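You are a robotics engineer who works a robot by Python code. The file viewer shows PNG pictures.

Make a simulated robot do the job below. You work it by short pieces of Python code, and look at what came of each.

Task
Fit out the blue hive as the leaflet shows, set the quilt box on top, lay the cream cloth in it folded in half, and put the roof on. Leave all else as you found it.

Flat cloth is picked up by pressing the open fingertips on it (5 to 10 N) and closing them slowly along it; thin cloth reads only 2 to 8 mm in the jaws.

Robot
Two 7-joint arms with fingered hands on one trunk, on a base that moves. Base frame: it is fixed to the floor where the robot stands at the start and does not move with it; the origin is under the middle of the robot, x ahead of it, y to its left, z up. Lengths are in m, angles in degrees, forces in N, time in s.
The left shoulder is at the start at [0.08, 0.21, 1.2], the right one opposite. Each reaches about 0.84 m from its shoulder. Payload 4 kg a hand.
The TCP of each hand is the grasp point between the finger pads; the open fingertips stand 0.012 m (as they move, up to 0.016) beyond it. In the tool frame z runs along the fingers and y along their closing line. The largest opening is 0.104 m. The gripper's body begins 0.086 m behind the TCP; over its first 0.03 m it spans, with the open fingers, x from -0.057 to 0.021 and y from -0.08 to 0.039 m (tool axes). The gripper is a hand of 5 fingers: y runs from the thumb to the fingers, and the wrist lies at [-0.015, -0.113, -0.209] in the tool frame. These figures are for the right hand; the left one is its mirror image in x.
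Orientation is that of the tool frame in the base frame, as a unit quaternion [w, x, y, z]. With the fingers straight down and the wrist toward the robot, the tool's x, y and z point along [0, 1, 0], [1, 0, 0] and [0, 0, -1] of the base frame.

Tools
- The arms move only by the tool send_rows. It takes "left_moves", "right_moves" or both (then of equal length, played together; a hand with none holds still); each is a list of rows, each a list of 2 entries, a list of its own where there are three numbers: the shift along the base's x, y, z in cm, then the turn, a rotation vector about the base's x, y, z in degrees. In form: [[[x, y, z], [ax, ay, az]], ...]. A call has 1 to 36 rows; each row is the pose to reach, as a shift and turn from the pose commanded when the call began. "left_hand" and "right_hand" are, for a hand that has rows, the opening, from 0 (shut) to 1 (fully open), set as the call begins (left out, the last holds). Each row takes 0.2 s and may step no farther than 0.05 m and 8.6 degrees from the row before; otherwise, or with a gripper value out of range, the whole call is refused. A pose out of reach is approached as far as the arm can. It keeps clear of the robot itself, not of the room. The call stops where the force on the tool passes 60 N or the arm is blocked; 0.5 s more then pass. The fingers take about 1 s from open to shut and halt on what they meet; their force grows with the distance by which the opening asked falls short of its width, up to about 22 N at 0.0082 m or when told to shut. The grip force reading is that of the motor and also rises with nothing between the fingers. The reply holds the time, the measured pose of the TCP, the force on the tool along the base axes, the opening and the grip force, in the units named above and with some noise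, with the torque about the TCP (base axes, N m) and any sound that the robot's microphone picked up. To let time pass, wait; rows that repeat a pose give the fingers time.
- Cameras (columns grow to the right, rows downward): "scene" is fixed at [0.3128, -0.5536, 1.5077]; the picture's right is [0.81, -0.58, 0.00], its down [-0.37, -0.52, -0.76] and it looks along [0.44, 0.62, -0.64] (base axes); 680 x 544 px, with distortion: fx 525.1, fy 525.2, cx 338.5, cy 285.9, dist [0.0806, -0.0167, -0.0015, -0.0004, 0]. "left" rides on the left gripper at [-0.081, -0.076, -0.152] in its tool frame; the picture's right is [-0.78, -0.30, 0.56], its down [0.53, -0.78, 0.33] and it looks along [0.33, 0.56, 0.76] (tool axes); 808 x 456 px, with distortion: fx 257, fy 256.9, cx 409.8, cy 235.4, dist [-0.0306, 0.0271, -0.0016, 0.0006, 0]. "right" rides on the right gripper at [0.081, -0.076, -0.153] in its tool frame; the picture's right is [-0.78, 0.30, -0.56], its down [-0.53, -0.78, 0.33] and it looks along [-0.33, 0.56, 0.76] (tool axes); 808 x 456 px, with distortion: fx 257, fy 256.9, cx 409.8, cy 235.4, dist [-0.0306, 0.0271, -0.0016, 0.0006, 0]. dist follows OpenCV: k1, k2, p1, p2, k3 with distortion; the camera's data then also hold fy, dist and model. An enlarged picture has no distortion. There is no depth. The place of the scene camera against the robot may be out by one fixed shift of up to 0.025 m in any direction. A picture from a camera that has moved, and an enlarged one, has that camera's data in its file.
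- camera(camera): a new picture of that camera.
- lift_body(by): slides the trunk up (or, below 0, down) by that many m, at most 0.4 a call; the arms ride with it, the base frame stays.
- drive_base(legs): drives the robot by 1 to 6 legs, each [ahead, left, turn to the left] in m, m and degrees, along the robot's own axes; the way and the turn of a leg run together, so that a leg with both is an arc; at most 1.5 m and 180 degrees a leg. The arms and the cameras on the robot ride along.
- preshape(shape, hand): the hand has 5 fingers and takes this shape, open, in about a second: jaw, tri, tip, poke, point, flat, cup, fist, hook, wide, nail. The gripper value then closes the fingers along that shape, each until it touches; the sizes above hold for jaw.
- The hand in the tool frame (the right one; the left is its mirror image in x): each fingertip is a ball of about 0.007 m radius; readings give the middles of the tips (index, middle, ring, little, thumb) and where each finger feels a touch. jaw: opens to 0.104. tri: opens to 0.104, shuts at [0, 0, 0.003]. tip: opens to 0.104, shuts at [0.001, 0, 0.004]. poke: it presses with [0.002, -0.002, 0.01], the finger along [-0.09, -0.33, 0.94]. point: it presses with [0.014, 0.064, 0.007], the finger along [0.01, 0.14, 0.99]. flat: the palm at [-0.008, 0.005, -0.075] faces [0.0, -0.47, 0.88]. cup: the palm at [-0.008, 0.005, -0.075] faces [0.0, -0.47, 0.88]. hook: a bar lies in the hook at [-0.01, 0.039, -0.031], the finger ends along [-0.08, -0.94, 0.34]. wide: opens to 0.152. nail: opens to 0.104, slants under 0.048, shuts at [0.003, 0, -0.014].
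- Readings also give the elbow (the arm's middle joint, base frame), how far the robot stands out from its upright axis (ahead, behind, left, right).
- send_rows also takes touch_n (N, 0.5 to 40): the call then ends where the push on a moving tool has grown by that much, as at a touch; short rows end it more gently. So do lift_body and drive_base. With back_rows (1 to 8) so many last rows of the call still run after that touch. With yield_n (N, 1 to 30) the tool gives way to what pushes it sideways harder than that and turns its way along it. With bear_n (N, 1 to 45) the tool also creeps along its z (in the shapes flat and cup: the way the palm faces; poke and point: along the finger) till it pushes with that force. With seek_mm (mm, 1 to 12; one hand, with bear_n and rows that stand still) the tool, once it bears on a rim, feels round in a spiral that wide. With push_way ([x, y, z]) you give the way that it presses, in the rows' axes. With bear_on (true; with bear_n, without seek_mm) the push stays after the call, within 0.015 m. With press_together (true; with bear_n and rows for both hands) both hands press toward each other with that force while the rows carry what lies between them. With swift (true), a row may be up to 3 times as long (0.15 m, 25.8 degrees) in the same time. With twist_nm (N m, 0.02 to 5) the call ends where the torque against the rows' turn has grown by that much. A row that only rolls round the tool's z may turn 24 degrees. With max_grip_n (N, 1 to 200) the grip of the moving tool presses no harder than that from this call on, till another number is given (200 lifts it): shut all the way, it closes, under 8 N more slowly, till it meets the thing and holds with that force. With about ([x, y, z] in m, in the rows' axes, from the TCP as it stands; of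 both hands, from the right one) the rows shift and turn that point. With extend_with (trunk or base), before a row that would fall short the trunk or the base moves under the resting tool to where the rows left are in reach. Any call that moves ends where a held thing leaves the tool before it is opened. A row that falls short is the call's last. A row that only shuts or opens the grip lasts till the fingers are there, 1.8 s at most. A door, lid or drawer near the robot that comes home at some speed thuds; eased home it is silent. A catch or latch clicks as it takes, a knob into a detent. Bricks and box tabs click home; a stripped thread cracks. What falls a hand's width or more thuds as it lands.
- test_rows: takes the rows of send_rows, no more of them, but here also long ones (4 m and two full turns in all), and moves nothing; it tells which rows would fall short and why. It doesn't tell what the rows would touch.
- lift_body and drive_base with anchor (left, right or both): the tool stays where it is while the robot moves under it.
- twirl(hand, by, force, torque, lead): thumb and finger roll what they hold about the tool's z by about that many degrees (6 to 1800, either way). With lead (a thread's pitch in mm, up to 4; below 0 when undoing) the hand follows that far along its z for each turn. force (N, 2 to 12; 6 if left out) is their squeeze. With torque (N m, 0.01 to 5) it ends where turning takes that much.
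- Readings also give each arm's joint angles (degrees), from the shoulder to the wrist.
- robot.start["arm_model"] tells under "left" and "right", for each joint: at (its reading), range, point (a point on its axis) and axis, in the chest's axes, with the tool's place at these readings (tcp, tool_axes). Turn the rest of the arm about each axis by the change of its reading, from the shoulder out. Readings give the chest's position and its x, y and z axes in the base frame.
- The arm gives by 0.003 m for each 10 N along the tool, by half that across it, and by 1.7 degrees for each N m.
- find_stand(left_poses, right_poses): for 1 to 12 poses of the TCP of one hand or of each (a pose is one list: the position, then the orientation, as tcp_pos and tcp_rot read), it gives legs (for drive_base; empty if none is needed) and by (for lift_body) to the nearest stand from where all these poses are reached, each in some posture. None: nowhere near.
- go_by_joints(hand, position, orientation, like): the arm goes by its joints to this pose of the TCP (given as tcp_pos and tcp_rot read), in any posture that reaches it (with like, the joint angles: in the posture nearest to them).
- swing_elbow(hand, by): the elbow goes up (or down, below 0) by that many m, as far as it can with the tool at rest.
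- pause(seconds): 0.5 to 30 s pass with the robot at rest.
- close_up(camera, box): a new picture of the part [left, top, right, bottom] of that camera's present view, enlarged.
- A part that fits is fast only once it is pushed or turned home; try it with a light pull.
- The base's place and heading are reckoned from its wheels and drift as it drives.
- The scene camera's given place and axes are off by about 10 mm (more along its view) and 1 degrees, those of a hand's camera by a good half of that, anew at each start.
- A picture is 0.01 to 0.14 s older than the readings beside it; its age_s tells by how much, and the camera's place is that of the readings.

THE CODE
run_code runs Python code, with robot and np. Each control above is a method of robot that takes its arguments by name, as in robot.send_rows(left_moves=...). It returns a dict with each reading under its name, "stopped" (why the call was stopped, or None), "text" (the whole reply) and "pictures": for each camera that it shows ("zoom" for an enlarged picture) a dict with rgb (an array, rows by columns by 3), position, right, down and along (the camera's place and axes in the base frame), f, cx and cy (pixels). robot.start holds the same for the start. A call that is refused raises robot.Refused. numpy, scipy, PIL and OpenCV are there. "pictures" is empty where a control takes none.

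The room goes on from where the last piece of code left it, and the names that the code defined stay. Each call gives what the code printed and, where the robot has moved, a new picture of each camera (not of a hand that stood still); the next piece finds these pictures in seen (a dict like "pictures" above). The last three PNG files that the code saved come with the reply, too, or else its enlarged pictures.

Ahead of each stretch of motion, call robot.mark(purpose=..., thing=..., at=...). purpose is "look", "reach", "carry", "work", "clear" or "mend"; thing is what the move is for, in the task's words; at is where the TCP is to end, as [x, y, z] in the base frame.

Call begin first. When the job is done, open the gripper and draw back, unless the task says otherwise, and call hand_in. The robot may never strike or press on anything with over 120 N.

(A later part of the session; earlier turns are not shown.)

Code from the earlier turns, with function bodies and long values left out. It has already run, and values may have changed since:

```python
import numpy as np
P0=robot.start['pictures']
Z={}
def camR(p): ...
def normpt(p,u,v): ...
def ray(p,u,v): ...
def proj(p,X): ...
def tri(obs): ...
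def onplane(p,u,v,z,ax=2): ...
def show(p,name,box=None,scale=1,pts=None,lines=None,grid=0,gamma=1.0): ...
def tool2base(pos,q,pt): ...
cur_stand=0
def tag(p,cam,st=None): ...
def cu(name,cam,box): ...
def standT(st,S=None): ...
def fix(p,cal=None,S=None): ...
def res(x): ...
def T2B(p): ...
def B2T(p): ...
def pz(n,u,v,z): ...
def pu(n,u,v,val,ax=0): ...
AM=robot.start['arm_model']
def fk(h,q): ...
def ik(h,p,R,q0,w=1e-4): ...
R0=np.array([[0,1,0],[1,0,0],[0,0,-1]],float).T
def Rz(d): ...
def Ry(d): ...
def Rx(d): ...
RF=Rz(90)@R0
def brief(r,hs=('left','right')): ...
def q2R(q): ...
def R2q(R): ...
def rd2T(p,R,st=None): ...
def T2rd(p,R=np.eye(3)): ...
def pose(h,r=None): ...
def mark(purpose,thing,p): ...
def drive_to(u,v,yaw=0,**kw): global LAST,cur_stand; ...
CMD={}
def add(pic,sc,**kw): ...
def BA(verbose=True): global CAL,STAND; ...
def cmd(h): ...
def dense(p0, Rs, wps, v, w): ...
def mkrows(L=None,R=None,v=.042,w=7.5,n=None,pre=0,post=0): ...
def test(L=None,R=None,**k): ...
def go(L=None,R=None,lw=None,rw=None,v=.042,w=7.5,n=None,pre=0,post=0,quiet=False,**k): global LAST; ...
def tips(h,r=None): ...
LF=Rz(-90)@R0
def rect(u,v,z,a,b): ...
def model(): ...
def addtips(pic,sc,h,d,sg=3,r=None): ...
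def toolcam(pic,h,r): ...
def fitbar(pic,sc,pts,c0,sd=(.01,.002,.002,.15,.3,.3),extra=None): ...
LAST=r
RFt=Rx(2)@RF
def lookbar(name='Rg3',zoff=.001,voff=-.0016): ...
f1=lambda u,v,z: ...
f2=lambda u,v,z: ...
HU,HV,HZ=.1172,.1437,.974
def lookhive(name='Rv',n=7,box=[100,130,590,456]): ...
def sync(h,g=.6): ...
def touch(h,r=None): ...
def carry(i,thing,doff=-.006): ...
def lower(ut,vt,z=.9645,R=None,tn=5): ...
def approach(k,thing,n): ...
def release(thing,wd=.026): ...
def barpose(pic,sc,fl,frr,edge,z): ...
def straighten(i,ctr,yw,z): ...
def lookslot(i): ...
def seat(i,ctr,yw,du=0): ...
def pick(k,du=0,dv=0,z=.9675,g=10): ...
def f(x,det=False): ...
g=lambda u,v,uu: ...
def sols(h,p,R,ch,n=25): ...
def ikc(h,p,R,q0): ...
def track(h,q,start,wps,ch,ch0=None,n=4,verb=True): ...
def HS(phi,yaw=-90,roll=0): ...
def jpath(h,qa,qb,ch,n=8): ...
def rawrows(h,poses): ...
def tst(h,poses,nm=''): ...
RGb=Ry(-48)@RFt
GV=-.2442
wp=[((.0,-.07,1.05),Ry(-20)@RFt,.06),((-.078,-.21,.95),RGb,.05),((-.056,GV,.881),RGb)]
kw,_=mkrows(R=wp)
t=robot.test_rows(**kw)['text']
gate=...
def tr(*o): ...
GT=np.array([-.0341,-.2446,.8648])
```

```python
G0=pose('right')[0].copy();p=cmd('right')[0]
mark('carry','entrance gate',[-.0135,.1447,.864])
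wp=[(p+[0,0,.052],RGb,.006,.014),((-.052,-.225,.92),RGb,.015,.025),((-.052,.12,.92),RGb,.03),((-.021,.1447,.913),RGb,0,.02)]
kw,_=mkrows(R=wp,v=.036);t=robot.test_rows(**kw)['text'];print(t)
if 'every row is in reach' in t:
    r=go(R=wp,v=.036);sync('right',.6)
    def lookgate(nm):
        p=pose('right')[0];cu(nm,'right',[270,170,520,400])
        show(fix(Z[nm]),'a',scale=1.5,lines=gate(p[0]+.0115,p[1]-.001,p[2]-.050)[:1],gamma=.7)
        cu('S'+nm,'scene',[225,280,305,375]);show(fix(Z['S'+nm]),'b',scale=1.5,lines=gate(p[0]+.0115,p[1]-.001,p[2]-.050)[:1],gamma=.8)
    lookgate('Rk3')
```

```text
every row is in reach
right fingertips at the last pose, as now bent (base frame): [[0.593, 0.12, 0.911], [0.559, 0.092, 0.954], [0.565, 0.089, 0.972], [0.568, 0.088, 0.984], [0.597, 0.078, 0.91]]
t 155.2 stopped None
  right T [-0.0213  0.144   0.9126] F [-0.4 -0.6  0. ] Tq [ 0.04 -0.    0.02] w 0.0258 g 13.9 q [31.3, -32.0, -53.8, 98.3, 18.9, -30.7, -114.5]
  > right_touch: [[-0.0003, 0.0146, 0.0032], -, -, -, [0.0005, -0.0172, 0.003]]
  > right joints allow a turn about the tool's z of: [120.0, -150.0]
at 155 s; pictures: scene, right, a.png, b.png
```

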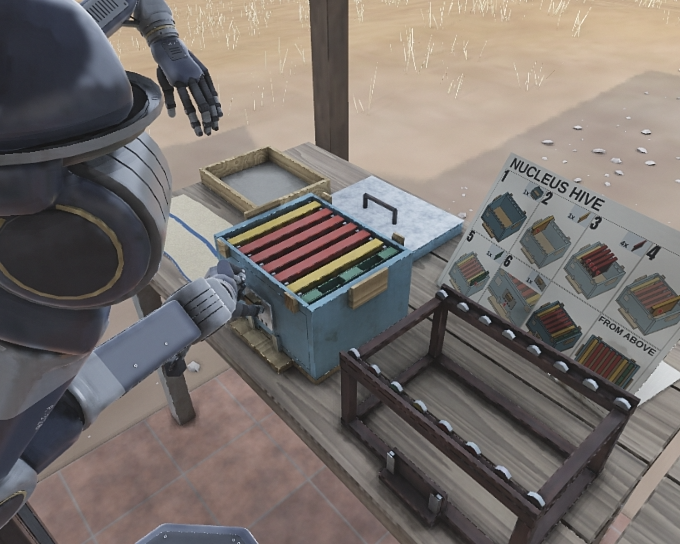

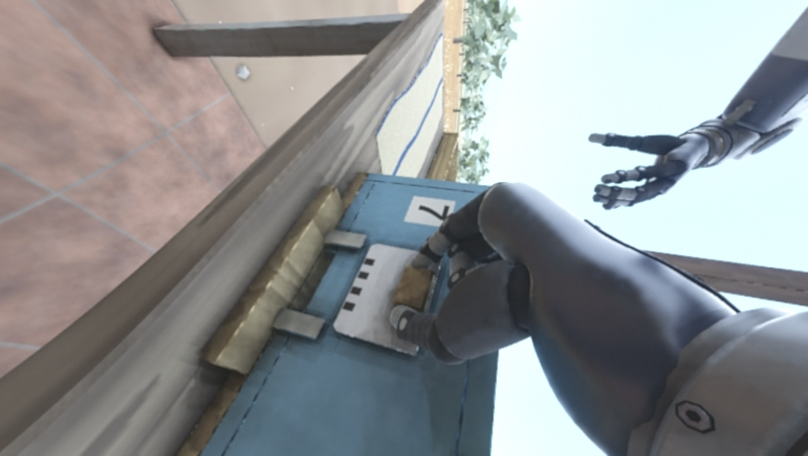

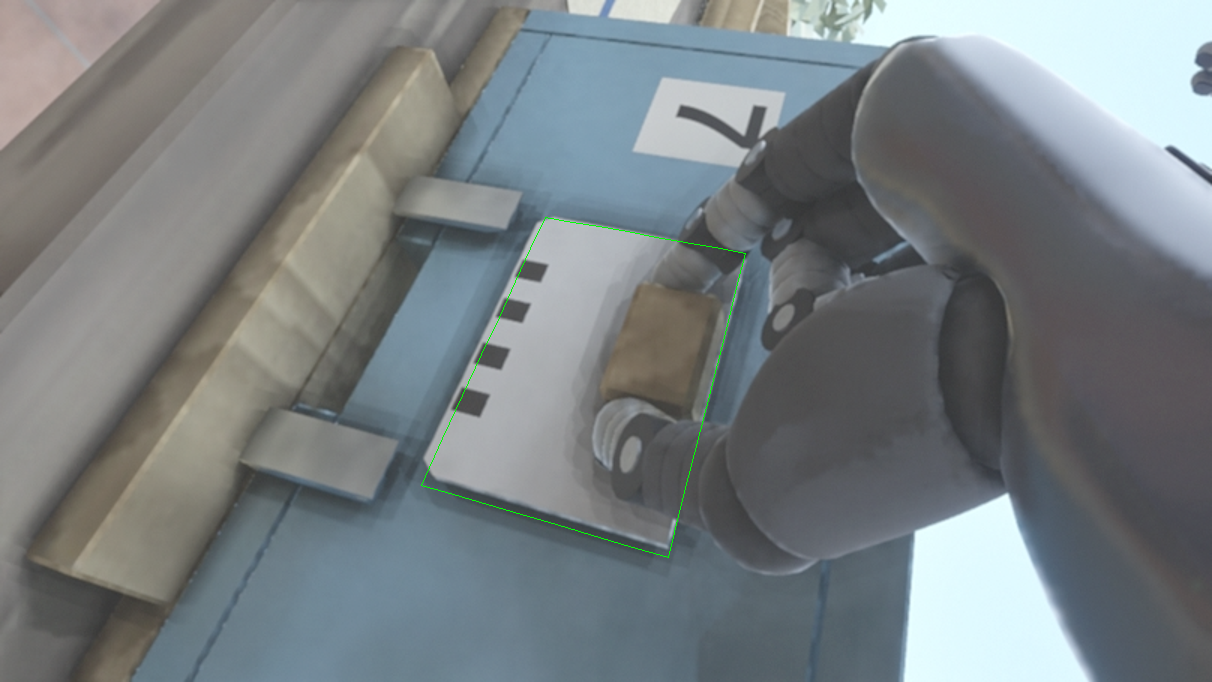

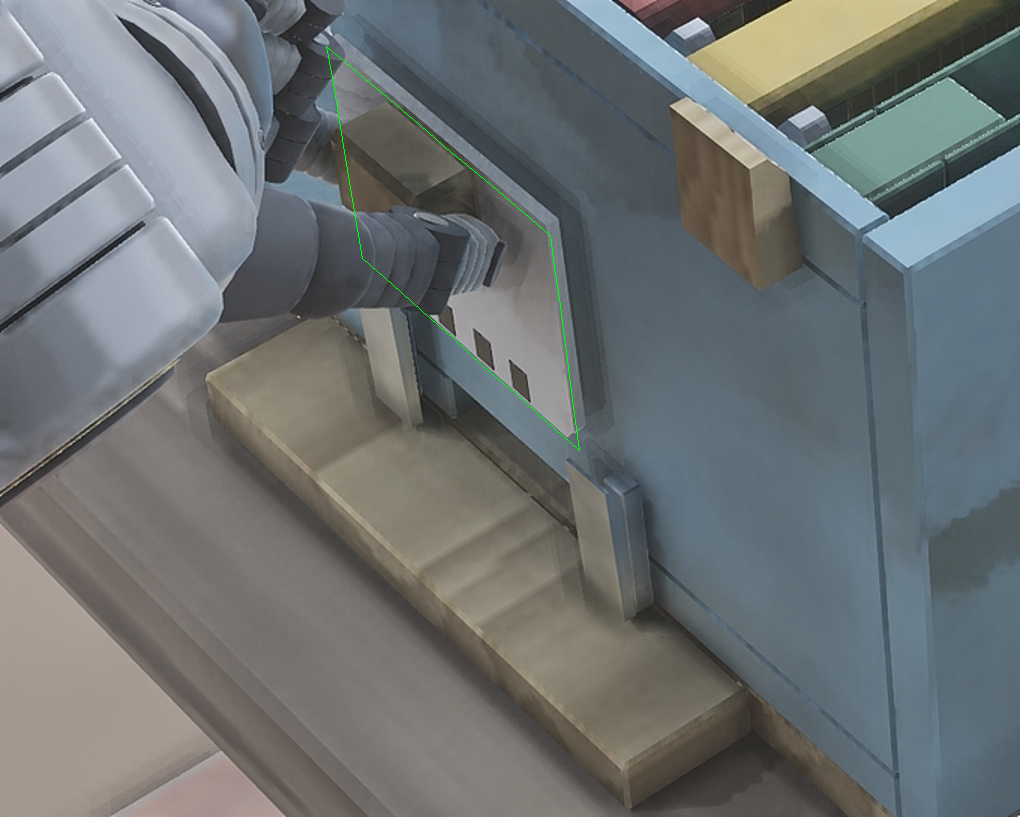

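```python
a,b='SRk3','Rk3'
print('plate tr',*tr((a,1.5,549,222),(b,1.5,669,548)))
print('notch r top-right',*tr((a,1.5,528,377),(b,1.5,481,417)),'notch r top-left',*tr((a,1.5,510,359),(b,1.5,490,393)))
print('R lip top in',*tr((a,1.5,567,461),(b,1.5,400,440)),'out',*tr((a,1.5,605,494),(b,1.5,374,498)))
print('R lip bot out',*tr((a,1.5,625,621),(b,1.5,239,461)))
print('L lip bot in',*tr((a,1.5,412,428),(b,1.5,392,212)))
print('L lip top',pu(b,523/1.5,192/1.5,-.007),pu(b,508/1.5,229/1.5,-.007),'R',pu(b,400/1.5,440/1.5,-.007),pu(b,374/1.5,498/1.5,-.007))
for uu in (-.009,-.010): print('plate',uu,[pu(b,u/1.5,v/1.5,uu) for u,v in [(553,217),(432,478),(669,548),(748,252)]])
print(pose('right')[0],cmd('right')[0])
```

```text
plate tr [-0.0079  0.1057  0.9225] [0.0007 0.0007]
notch r top-right [-0.0082  0.1224  0.8689] [0.0001 0.0001] notch r top-left [-0.0079  0.1292  0.8686] [0.0005 0.0005]
R lip top in [-0.0076  0.1122  0.8511] [0.0002 0.0002] out [-0.008   0.0981  0.8521] [0.0003 0.0003]
R lip bot out [-0.0076  0.0974  0.8136] [0.0004 0.0004]
L lip bot in [-0.008   0.1766  0.8139] [0.0006 0.0006]
L lip top [-0.007   0.1926  0.8508] [-0.007   0.1784  0.8518] R [-0.007   0.1122  0.8507] [-0.007   0.098   0.8514]
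plate -0.009 [array([-0.009 ,  0.1841,  0.8646]), array([-0.009 ,  0.1054,  0.864 ]), array([-0.009 ,  0.105 ,  0.9222]), array([-0.009 ,  0.184 ,  0.9231])]
plate -0.01 [array([-0.01  ,  0.1834,  0.8651]), array([-0.01  ,  0.1052,  0.8644]), array([-0.01  ,  0.1048,  0.9224]), array([-0.01  ,  0.1833,  0.9233])]
[-0.0213  0.144   0.9126] [-0.0212  0.1443  0.9128]
at 155 s; pictures: none, as the robot has not moved
```

```python
r=go(R=[((-.0160,.1443,.909),RGb,.002),((-.0160,.1443,.8605),RGb)],v=.008,touch_n=5)
lookgate('Rk4')
```

```text
t 158.2 stopped stopped in row 8 (right hand): the force on the tool changed by as much as was asked; the commanded pose now lies on the row's line, as far along as the tool got
  right T [-0.015   0.1451  0.8655] F [-0.2 -0.4  0.1] Tq [0.   0.   0.01] w 0.0258 g 14.1 q [27.1, -25.0, -52.5, 88.1, 26.6, -22.6, -115.5]
  > right_touch: [[-0.0004, 0.015, 0.0036], -, -, -, [-0.0003, -0.0171, 0.0025]]
  > right joints allow a turn about the tool's z of: [290.0, -160.0]
  > stopped in row 8 (right hand): the force on the tool changed by as much as was asked; the commanded pose now lies on the row's line, as far along as the tool got
at 158 s; pictures: scene, right, a.png, b.png
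```

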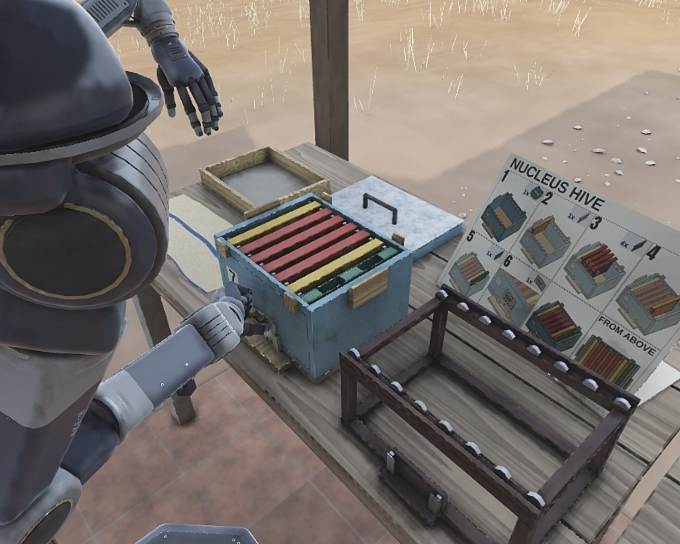

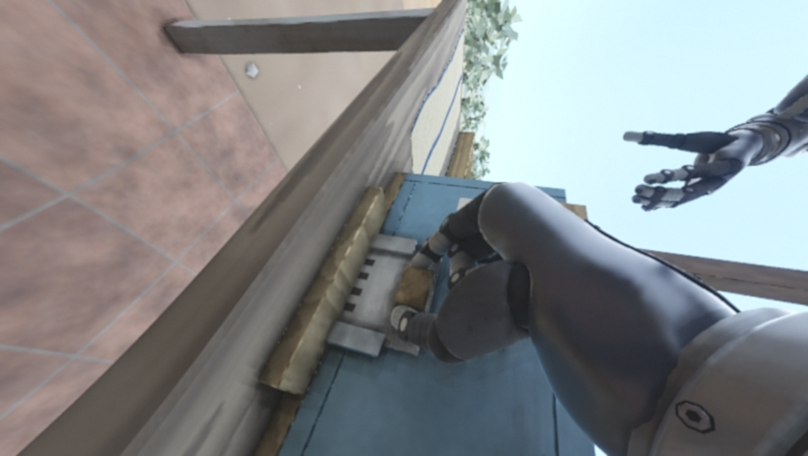

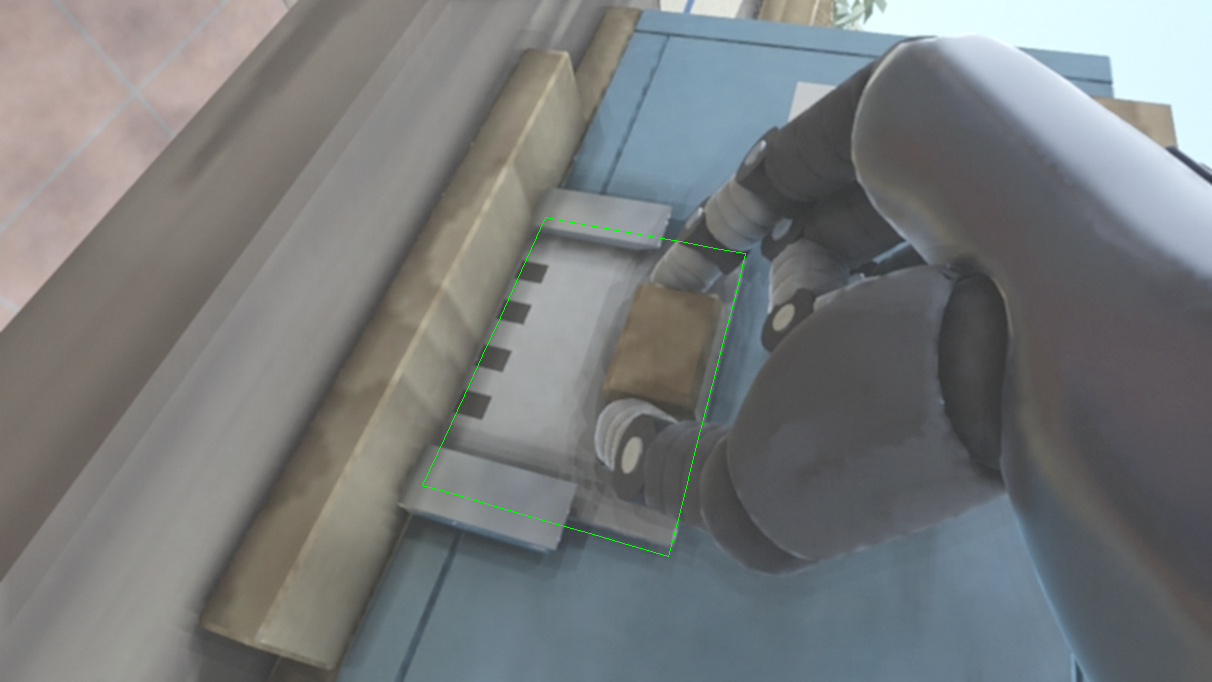

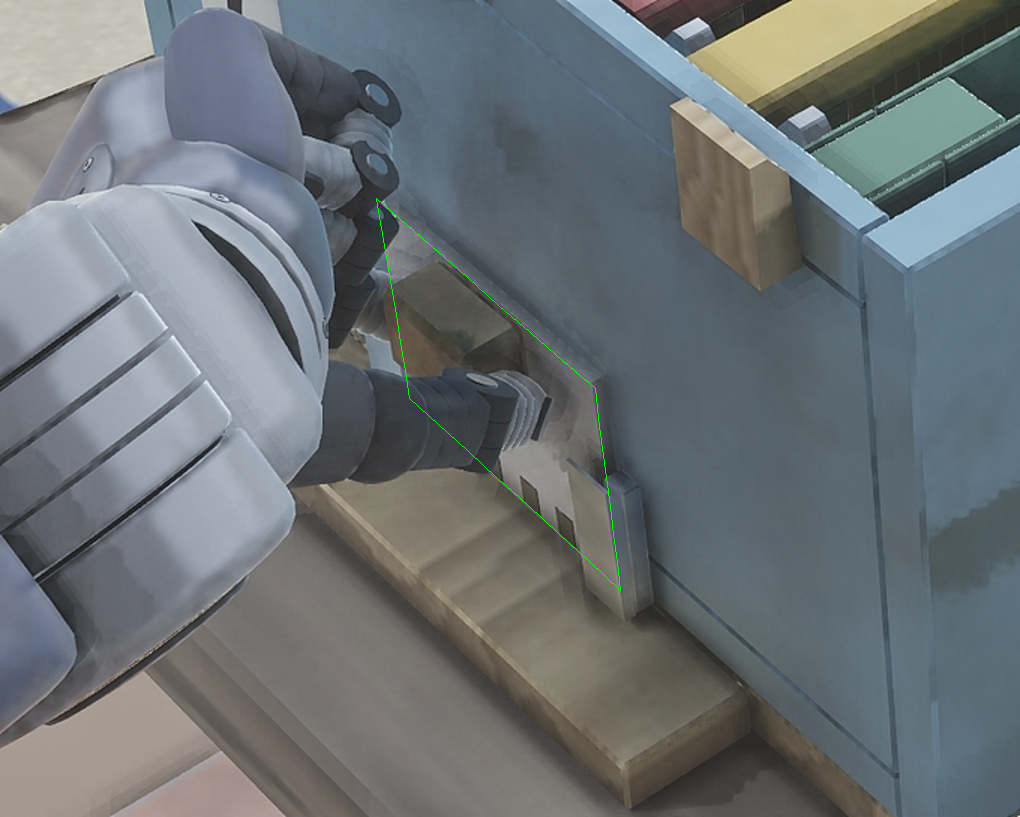

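```python
ZT=.8012
h=lambda n,u,v,z:pz(n,(u+.5)/1.5-.5,(v+.5)/1.5-.5,z)
print('q bottom',h('S_q2',80,401,ZT),h('S_q2',927,467,ZT))
for z in (.846,.851): print(z,[h('S_q2',u,v,z)[:2] for u,v in [(60,303),(520,145),(924,370)]],'inner',[h('S_q2',u,v,z)[:2] for u,v in [(98,303),(514,159),(884,366)]])
print('floor',h('S_q2',522,247,.804),h('S_q2',522,247,.807))
print('cloth',h('S_c',486,717,ZT+.002),h('S_c',357,143,ZT+.002),pz('S_q',80,263,ZT+.002),[h('S_c',u,v,ZT+.003)[:2] for u,v in [(640,323),(540,262),(440,190),(582,680),(365,635),(303,540)]])
print('stripe',[h('S_c',u,v,ZT+.003)[:2] for u,v in [(375,335),(490,425),(545,490)]])
print('roof posts',tr(('S_hb',1.5,595,258),('La',1.5,96,122)),tr(('S_hb',1.5,843,392),('La',1.5,185,62)))
print('roof bottom',pz('S_roof',603,327,ZT))
for z in (.833,.836,.839): print(z,pz('S_roof',221,84,z)[:2],pz('S_roof',613,276,z)[:2],h('S_hb',595,258,z)[:2],h('S_hb',843,392,z)[:2],h('La',368,124,z)[:2])
print('handle',pu('S_hb',600/1.5,148/1.5,.44),pu('S_hb',848/1.5,280/1.5,.44))
```

```text
q bottom [0.2246 0.7739 0.8012] [0.4532 0.4848 0.8012]
0.846 [array([0.2255, 0.7761]), array([0.4565, 0.7684]), array([0.4527, 0.4844])] inner [array([0.2373, 0.7651]), array([0.446 , 0.7584]), array([0.443, 0.498])]
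0.851 [array([0.2212, 0.7668]), array([0.4505, 0.7592]), array([0.4467, 0.4772])] inner [array([0.2329, 0.7559]), array([0.4401, 0.7492]), array([0.4371, 0.4907])]
floor [0.4446 0.7574 0.804 ] [0.4413 0.7522 0.807 ]
cloth [-0.013   0.3479  0.8032] [0.1564 0.7527 0.8032] [-0.0194  0.7609  0.8032] [array([0.1696, 0.5305]), array([0.1639, 0.6021]), array([0.1626, 0.6868]), array([0.0236, 0.3412]), array([-0.0226,  0.4192]), array([-0.0113,  0.4887])]
stripe [array([0.0813, 0.5995]), array([0.083 , 0.5075]), array([0.0759, 0.4532])]
roof posts (array([0.4595, 0.3549, 0.8158]), array([0.0017, 0.0017])) (array([0.4513, 0.2434, 0.8249]), array([0.0021, 0.0021]))
roof bottom [0.5643 0.1269 0.8012]
0.833 [0.5651 0.4414] [0.5684 0.1285] [0.4381 0.3353] [0.4395 0.2355] [0.3133 0.1259]
0.836 [0.5611 0.4374] [0.5644 0.1258] [0.4347 0.3317] [0.4361 0.2324] [0.312  0.1254]
0.839 [0.5571 0.4333] [0.5604 0.1232] [0.4312 0.3281] [0.4326 0.2292] [0.3107 0.1248]
handle [0.44   0.3359 0.8687] [0.44   0.2365 0.8689]
at 158 s; pictures: none, as the robot has not moved
```

```python
QC=np.array([.3386,.629]);QT=.8465
qR=np.array([30,60,-70,70,85,-70,-55.]);qL=np.array(LAST['left_joint angles'],float)
def ev(h,poses,ch,q):
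    rg=np.array(AM[h]['range']);o=[]
    for p,R in poses:
        for i in range(3): q,e=ikc(h,np.array(p)-ch,R,q)
        mg=np.minimum(q-rg[:,0],rg[:,1]-q);J=fk(h,q)[2]+ch
        o.append('%s e%.0f j%d:%.0f el%.2f'%(h[0],e*1000,mg.argmin()+1,mg.min(),J[3,2]))
    return ' | '.join(o)
for c in [(-.27,.42,1.3),(-.22,.42,1.3),(-.19,.40,1.3)]:
  c=np.array(c)
  for psi in (10,25):
    A=Ry(-psi)@RF;B=Ry(-psi)@LF;print(c,psi)
    print('  ',ev('right',[((.3386,.4925,.83),A),((.3386,.4925,1.04),A),((.117,.007,1.05),A),((.117,.007,1.005),A)],c,qR))
    print('  ',ev('left',[((.3386,.7655,.83),B),((.3386,.7655,1.04),B),((.117,.28,1.05),B),((.117,.28,1.005),B)],c,qL))
  print('  roof',ev('right',[((.437,.282,.872),R0),((.437,.282,1.11),R0),((.117,.144,1.11),R0),((.117,.144,1.06),R0)],c,np.array([20,50,-30,80,20,-100,20.])))
```

```text
[-0.27  0.42  1.3 ] 10
   r e0 j4:4 el1.15 | r e0 j4:43 el1.21 | r e0 j6:11 el1.16 | r e0 j6:16 el1.15
   l e17 j4:1 el1.16 | l e0 j6:20 el1.21 | l e0 j6:36 el1.11 | l e0 j6:42 el1.09
[-0.27  0.42  1.3 ] 25
   r e0 j4:34 el1.11 | r e0 j2:55 el1.19 | r e0 j6:15 el1.12 | r e0 j1:13 el1.10
   l e0 j4:15 el1.12 | l e0 j6:29 el1.16 | l e0 j6:36 el1.08 | l e0 j6:43 el1.06
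  roof r e0 j4:31 el1.11 | r e0 j6:35 el1.18 | r e0 j6:3 el1.06 | r e0 j6:11 el1.03
[-0.22  0.42  1.3 ] 10
   r e0 j4:35 el1.12 | r e0 j6:49 el1.19 | r e0 j6:8 el1.15 | r e0 j1:11 el1.14
   l e0 j4:17 el1.13 | l e0 j6:19 el1.18 | l e0 j6:33 el1.10 | l e0 j6:40 el1.08
[-0.22  0.42  1.3 ] 25
   r e0 j4:51 el1.09 | r e0 j6:58 el1.17 | r e0 j1:7 el1.10 | r e0 j1:4 el1.08
   l e0 j4:38 el1.08 | l e0 j6:27 el1.14 | l e0 j6:32 el1.07 | l e0 j4:38 el1.05
  roof r e0 j4:51 el1.07 | r e0 j6:27 el1.15 | r e0 j6:3 el1.07 | r e0 j4:8 el1.03
[-0.19  0.4   1.3 ] 10
   r e0 j4:44 el1.11 | r e0 j6:50 el1.19 | r e0 j1:7 el1.14 | r e0 j1:4 el1.13
   l e0 j4:27 el1.11 | l e0 j6:17 el1.17 | l e0 j6:30 el1.09 | l e0 j6:37 el1.07
[-0.19  0.4   1.3 ] 25
   r e0 j4:57 el1.08 | r e0 j6:55 el1.16 | r e0 j6:2 el1.07 | r e0 j6:1 el1.05
   l e0 j6:40 el1.07 | l e0 j6:24 el1.13 | l e0 j6:28 el1.06 | l e0 j4:31 el1.04
  roof r e0 j6:57 el1.05 | r e0 j6:22 el1.13 | r e3 j4:1 el1.09 | r e1 j4:1 el1.12
at 158 s; pictures: none, as the robot has not moved
```

```python
F=fix(tag(seen['right'],'right')) if 'right' in seen else None
pr=tag(robot.camera(camera='right')['pictures']['right'],'right');F=fix(pr)
print('leg',[B2T(onplane(F,u,v,0))[:2] for u,v in [(165,27),(184,52),(175,20)]])
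F=fix(Z['Rg5'])
print('leg scene',[B2T(onplane(fix(P0['scene']),u,v,0))[:2] for u,v in [(181,424),(194,415)]])
F=fix(P0['right'])
print('base',[onplane(F,u,v,.26)[:2] for u,v in [(68,337),(189,363),(198,440)]])
mark('clear','entrance gate',[.04,.08,1.08])
p=cmd('right')[0]
r=go(R=[(p,RGb)],n=1,rw=.046)
RQ=Ry(-20)@RF;LQ=Ry(-20)@LF
wp=[(p+[-.03,0,.012],RGb,.015,.02),((-.06,.125,.98),Ry(-36)@RFt,.05),((-.04,.10,1.05),Ry(-26)@RF,.04),((.05,.07,1.08),RQ)]
kw,_=mkrows(R=wp);t=robot.test_rows(**kw)['text'];print(t)
if 'every row is in reach' in t:
    r=go(R=wp);sync('right',.7);print(B2T(r['right_elbow']),B2T(r['left_elbow']),r['stands out'])
cu('Sg5','scene',[225,280,305,375]);show(Z['Sg5'],'b',scale=1.2,gamma=.8)
```

```text
leg [array([-0.05  ,  0.7232]), array([0.0039, 0.7266]), array([-0.0565,  0.7626])]
leg scene [array([-0.0524,  0.718 ]), array([-0.0011,  0.7212])]
base [array([0.25  , 0.0985]), array([ 0.2641, -0.1211]), array([ 0.1327, -0.2419])]
t 158.8 stopped None
  right T [-0.0152  0.1453  0.8654] F [-0.2 -1.   0.4] Tq [-0.03  0.   -0.02] w 0.0296 g 0.0 q [27.1, -24.9, -52.5, 88.0, 26.6, -22.6, -115.5]
  > right_touch: [-, -, -, -, [-0.0017, -0.0185, 0.0045]]
  > right joints allow a turn about the tool's z of: [290.0, -160.0]
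every row is in reach
right fingertips at the last pose, as now bent (base frame): [[0.669, 0.055, 1.075], [0.657, 0.03, 1.137], [0.671, 0.028, 1.149], [0.681, 0.028, 1.157], [0.674, 0.007, 1.077]]
t 161.9 stopped None
  right T [0.0493 0.0705 1.0795] F [1.3 0.7 0.1] Tq [-0.01 -0.01  0.  ] w 0.046 g 0.0 q [104.3, -45.9, -107.8, 110.4, -6.8, -105.6, -98.5]
  > right joints allow a turn about the tool's z of: [50.0, -20.0]
[-0.2567  0.0485  1.134 ] [-0.1833  0.5053  1.2176] [0.509, 0.27, 0.592, 0.293]
at 162 s; pictures: scene, right, b.png
```

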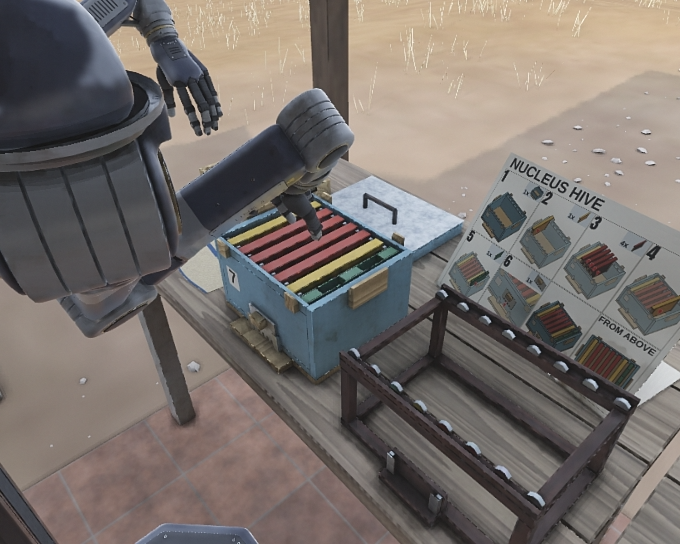

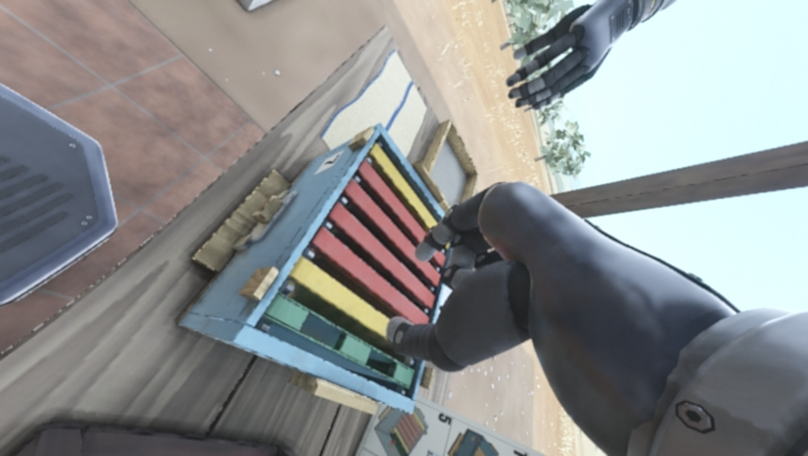

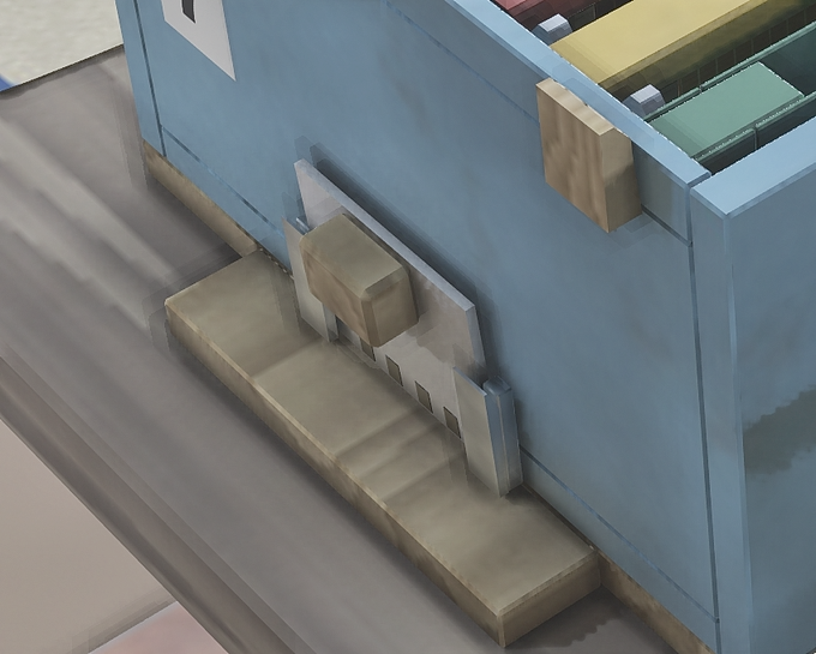

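```python
mark('reach','quilt box',[.3386,.4925,.83])
r=robot.preshape(shape='jaw',hand='right');LAST=r
r=drive_to(-.222,.437);brief(r);print(r['robot x, y, heading'],r['chest position'],r['stands out'])
cu('R2a','right',[0,100,400,456]);cu('R2b','right',[250,0,620,260])
def qrect(c,yaw,z,a=.1155,b=.142):
    return T2B(np.r_[c[:2],z]+np.array([[-a,-b,0],[a,-b,0],[a,b,0],[-a,b,0],[-a,-b,0]])@Rz(yaw).T)
ML=[rect(HU,HV,HZ,.116,.143),qrect(QC,-1.,QT),rect(.437,.282,.836,.126,.156)]
show(fix(Z['R2a']),'a',scale=1.5,lines=ML);show(fix(Z['R2b']),'b',scale=1.5,lines=ML)
```

```text
leg [0.1434 0.3867] 0.4901487818835628
t 166.2 stopped None
  left T [0.2204 0.8594 1.1121] F [-0.5  0.   0.3] Tq [ 0.03 -0.01 -0.02] w 0.1039 g 0.0 q [63.1, 66.6, -49.8, 59.6, 86.8, -115.7, -93.9]
  right T [0.1927 0.4575 1.078 ] F [0.  0.4 0.6] Tq [-0.02  0.02 -0.02] w 0.0989 g 0.0 q [104.2, -45.8, -107.8, 110.5, -6.7, -105.5, -98.4]
[0.3624, 0.3653, 5.7] [0.3647, 0.3724, 1.3479] [0.51, 0.27, 0.592, 0.293]
at 166 s; pictures: scene, right, left, a.png, b.png
```

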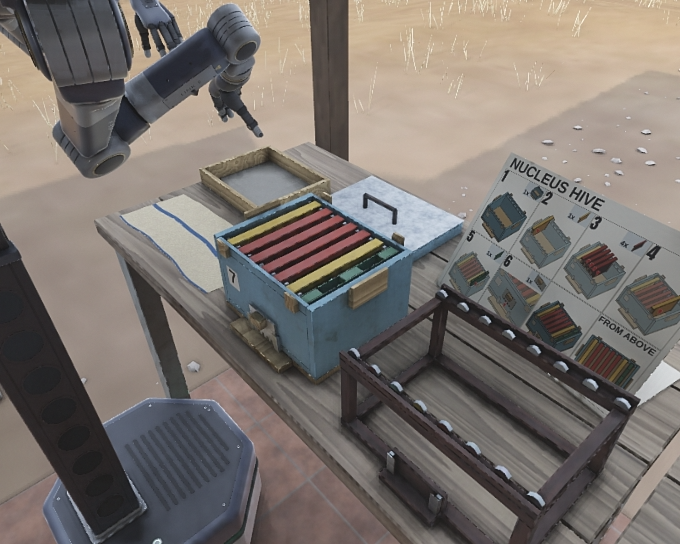

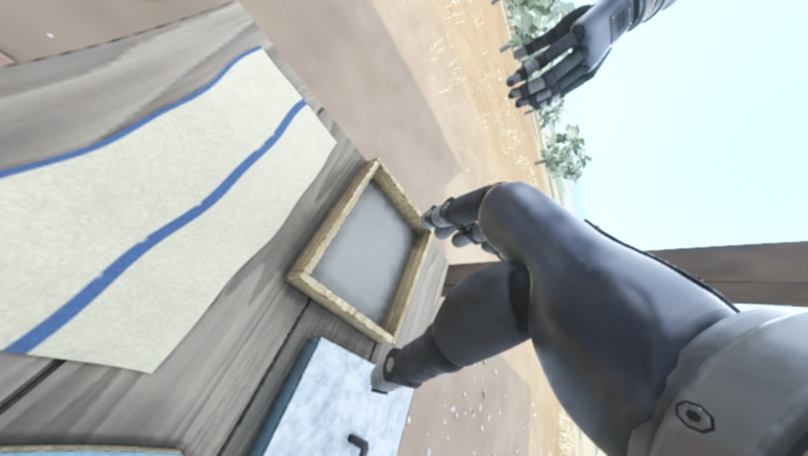

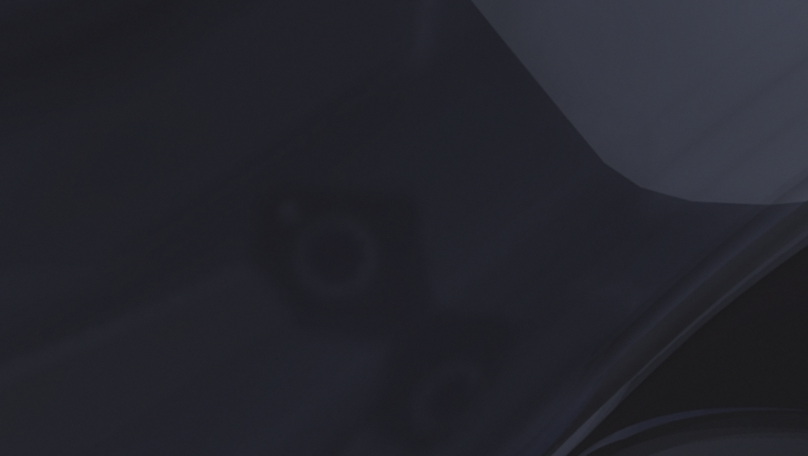

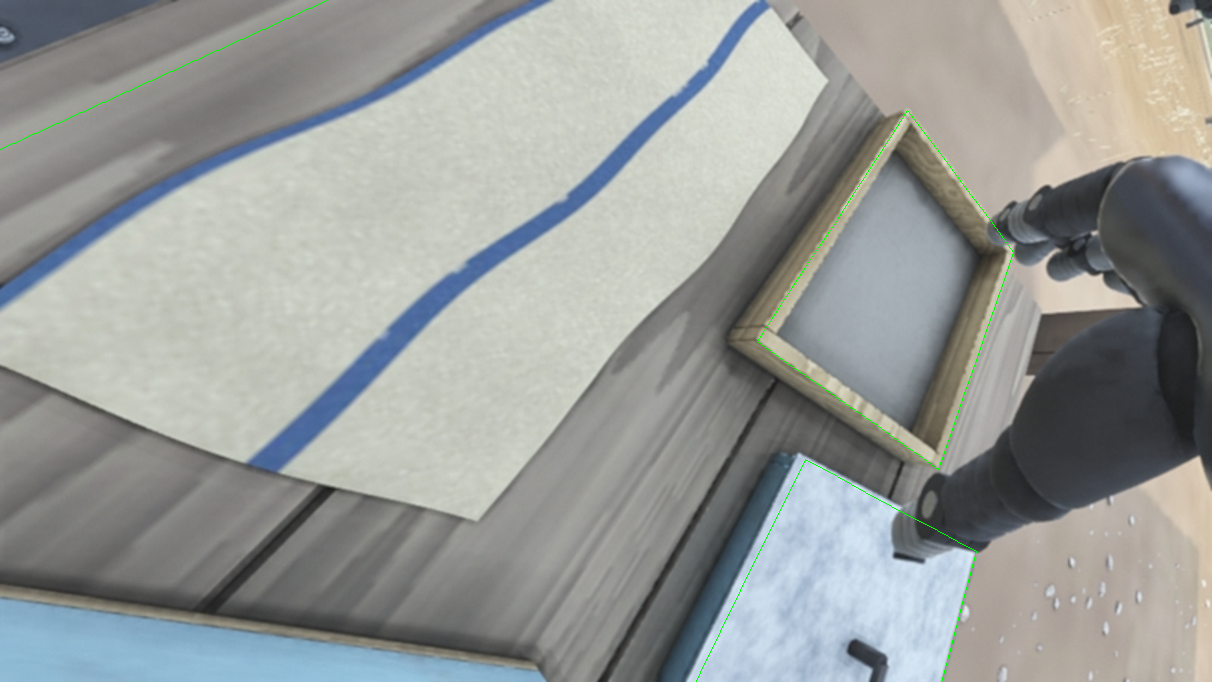

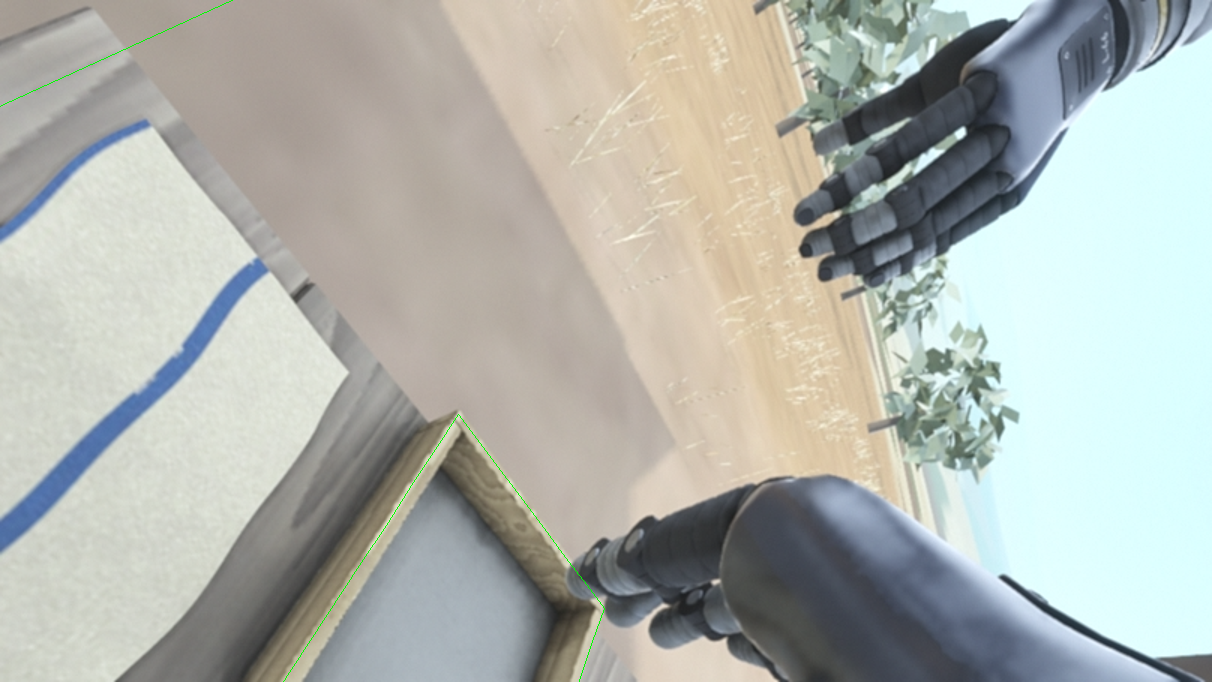

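```python
print('quilt',[h('R2a',u,v,QT)[:2] for u,v in [(757,339),(908,111),(1015,251),(939,469)]],h('R2a',728,343,ZT))
print('hive bl bottom',h('R2a',541,665,ZT+.012),'roof',h('R2a',802,455,.836),h('R2a',978,551,.836),h('R2a',858,649,.836))
ch=B2T(standT(cur_stand)[0]@np.array(LAST['chest position'])+standT(cur_stand)[1]);print(ch)
def tst2(L,R,nm=''):
    r=robot.test_rows(left_moves=rawrows('left',L),right_moves=rawrows('right',R));print(nm,r['text'].split('\n')[0],'|',[l for l in r['text'].split('\n')[1:] if 'fingertips' not in l])
def both(c,z,yaw=0,A=None,B=None):
    d=Rz(yaw)@[0,.1365,0];c=np.r_[c[:2],z]
    return (c+d,Rz(yaw)@(LQ if B is None else B)),(c-d,Rz(yaw)@(RQ if A is None else A))
seq=[both(QC,.9),both(QC,.831),both(QC,1.05),both([.23,.39],1.05),both([HU,HV],1.05),both([HU,HV],1.004)]
tst2([s[0] for s in seq],[s[1] for s in seq])
qa=np.array(LAST['right_joint angles'])
for p in [(.31,.4925,.95),(.26,.48,1.02)]:
    q=np.array([20,45,-45,60,55,-65,-60.])
    for i in range(3): q,e=ikc('right',np.array(p)-ch,RQ,q)
    print(p,q.round(0),e);jpath('right',qa,q,ch)
```

```text
quilt [array([0.2193, 0.4905]), array([0.2256, 0.7729]), array([0.4581, 0.7723]), array([0.4519, 0.4851])] [0.2212 0.4896 0.8012]
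hive bl bottom [0.2296 0.291  0.8132] roof [0.3064 0.4397 0.836 ] [0.5657 0.4394 0.836 ] [0.4394 0.3347 0.836 ]
[-0.2223  0.4358  1.3479]
 left hand would fall short: row 5, 6 (row 5: the arm would meet the other arm; short by 0.161 m and 0.0 degrees; the last pose is in reach with the trunk moved by 0.05 m; with extend_with the robot looks for a place from which the rows are in reach) | ['right hand would fall short: row 1, 2, 3, 4, 5, 6 (row 1: joint 1 at its end (1 is at the shoulder); short by 0.157 m and 0.0 degrees; another posture of the arm reaches the last pose; with extend_with the robot looks for a place from which the rows are in reach)']
(0.31, 0.4925, 0.95) [  9.  39. -53.  70.  50. -58. -62.] 1.6478329114264527e-06
     [0.192 0.456 1.081] z [ 0.35  0.   -0.94] y [-0.01  1.    0.  ] low [0.2  0.44 1.07] elbow [-0.11  0.44  1.14]
     [0.143 0.482 1.004] z [ 0.24 -0.01 -0.97] y [-0.11  0.99 -0.04] low [0.14 0.5  0.99] elbow [-0.16  0.4   1.1 ]
     [0.101 0.479 0.934] z [ 0.15 -0.06 -0.99] y [-0.17  0.98 -0.08] low [0.1  0.5  0.92] elbow [-0.18  0.35  1.08]
     [0.078 0.455 0.878] z [ 0.09 -0.12 -0.99] y [-0.19  0.97 -0.14] low [0.08 0.47 0.86] elbow [-0.19  0.29  1.06]
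     [0.085 0.423 0.841] z [ 0.08 -0.18 -0.98] y [-0.19  0.96 -0.19] low [0.08 0.44 0.83] elbow [-0.17  0.23  1.05]
     [0.121 0.398 0.826] z [ 0.11 -0.21 -0.97] y [-0.15  0.96 -0.22] low [0.12 0.41 0.81] elbow [-0.14  0.19  1.05]
     [0.18  0.396 0.838] z [ 0.18 -0.2  -0.96] y [-0.09  0.97 -0.22] low [0.18 0.41 0.82] elbow [-0.08  0.17  1.06]
     [0.249 0.427 0.879] z [ 0.26 -0.13 -0.96] y [-0.03  0.99 -0.14] low [0.25 0.45 0.86] elbow [-0.03  0.16  1.08]
     [0.31  0.493 0.95 ] z [ 0.34  0.   -0.94] y [0. 1. 0.] low [0.31 0.47 0.94] elbow [0.03 0.18 1.11]
(0.26, 0.48, 1.02) [ 16.  37. -55.  90.  46. -71. -52.] 4.176496192169189e-06
     [0.192 0.456 1.081] z [ 0.35  0.   -0.94] y [-0.01  1.    0.  ] low [0.2  0.44 1.07] elbow [-0.11  0.44  1.14]
     [0.145 0.471 1.015] z [ 0.24 -0.02 -0.97] y [-0.06  1.   -0.03] low [0.15 0.49 1.  ] elbow [-0.15  0.4   1.1 ]
     [0.108 0.463 0.959] z [ 0.15 -0.07 -0.99] y [-0.1   0.99 -0.08] low [0.11 0.48 0.95] elbow [-0.18  0.35  1.08]
     [0.09  0.44  0.917] z [ 0.11 -0.13 -0.99] y [-0.11  0.98 -0.14] low [0.09 0.46 0.9 ] elbow [-0.19  0.29  1.06]
     [0.096 0.413 0.893] z [ 0.1  -0.18 -0.98] y [-0.09  0.98 -0.19] low [0.1  0.43 0.88] elbow [-0.17  0.24  1.05]
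     [0.124 0.395 0.889] z [ 0.13 -0.2  -0.97] y [-0.06  0.97 -0.21] low [0.12 0.41 0.87] elbow [-0.14  0.19  1.05]
     [0.17  0.396 0.908] z [ 0.19 -0.19 -0.96] y [-0.02  0.98 -0.2 ] low [0.17 0.41 0.89] elbow [-0.1   0.16  1.06]
     [0.22  0.424 0.952] z [ 0.27 -0.12 -0.96] y [ 0.    0.99 -0.13] low [0.22 0.44 0.94] elbow [-0.04  0.15  1.08]
     [0.26 0.48 1.02] z [ 0.34  0.   -0.94] y [0. 1. 0.] low [0.26 0.46 1.01] elbow [0.02 0.16 1.1 ]
at 166 s; pictures: scene
```

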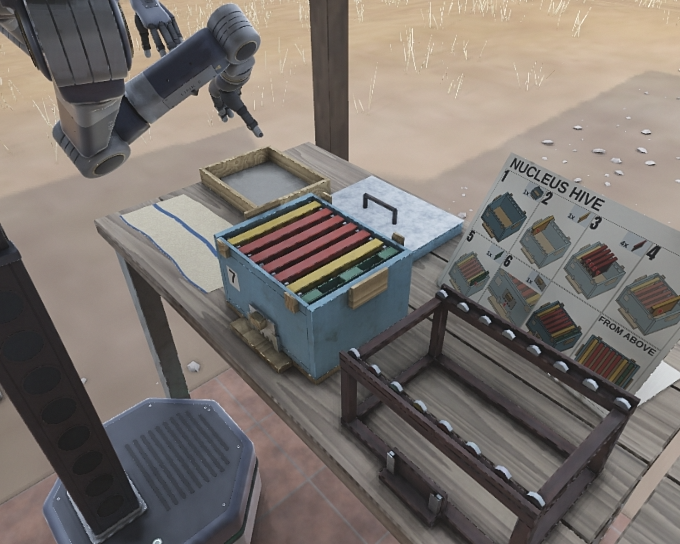

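```python
def gbj(h,p,R,like):
    global LAST
    pb,Rb=T2rd(p,R)
    r=robot.go_by_joints(hand=h,position=[float(a) for a in pb],orientation=R2q(Rb),like=[float(a) for a in like]);LAST=r
    CMD[h]=(np.array(p,float),R);sync(h,.5);brief(r,[h]);print('elbow',rd2T(r[h+'_elbow'],np.eye(3))[0]);return r
try:
    r=gbj('right',(.28,.485,1.045),RQ,[14,44,-56,86,50,-70,-52])
except robot.Refused as e: print('refused',e)
```

```text
t 170.2 stopped None
  right T [0.2809 0.484  1.0445] F [-0.2  0.  -0.7] Tq [ 0.02 -0.02  0.01] w 0.0989 g 0.1 q [13.6, 43.5, -54.3, 87.6, 49.3, -72.3, -49.1]
elbow [0.0491 0.1611 1.1222]
at 170 s; pictures: scene, right
```

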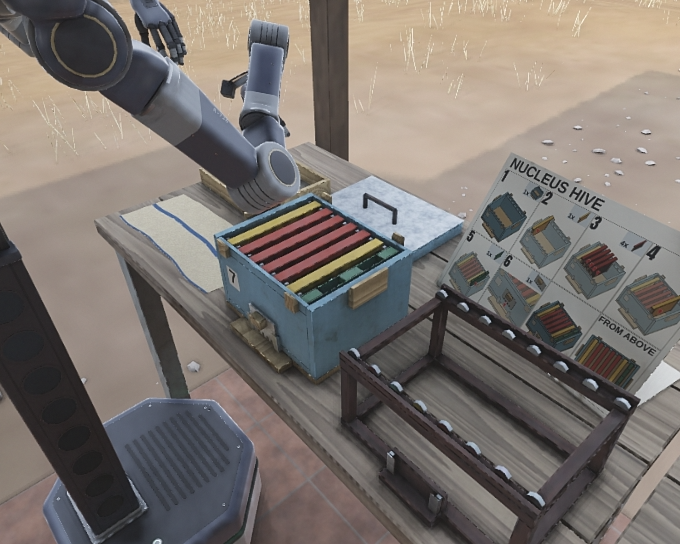

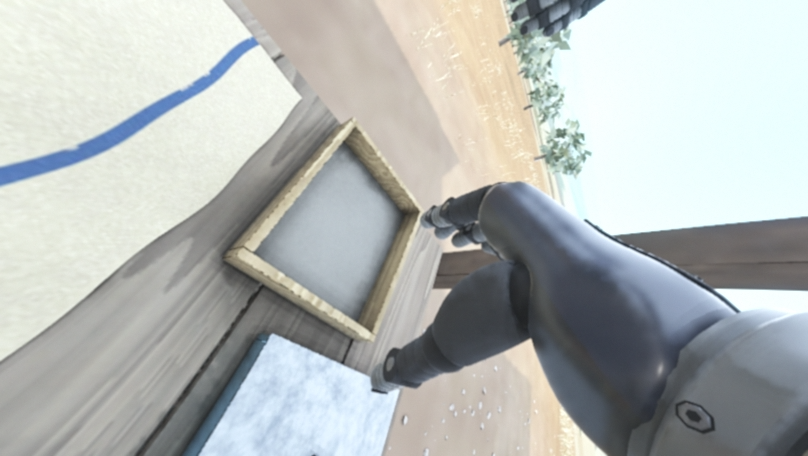

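```python
cu('R2c','right',[200,100,440,360]);show(fix(Z['R2c']),'a',scale=2,box=[170,0,640,455])
tst2([s[0] for s in seq],[s[1] for s in seq])
```

```text
every row is in reach | []
at 170 s; pictures: scene, a.png
```

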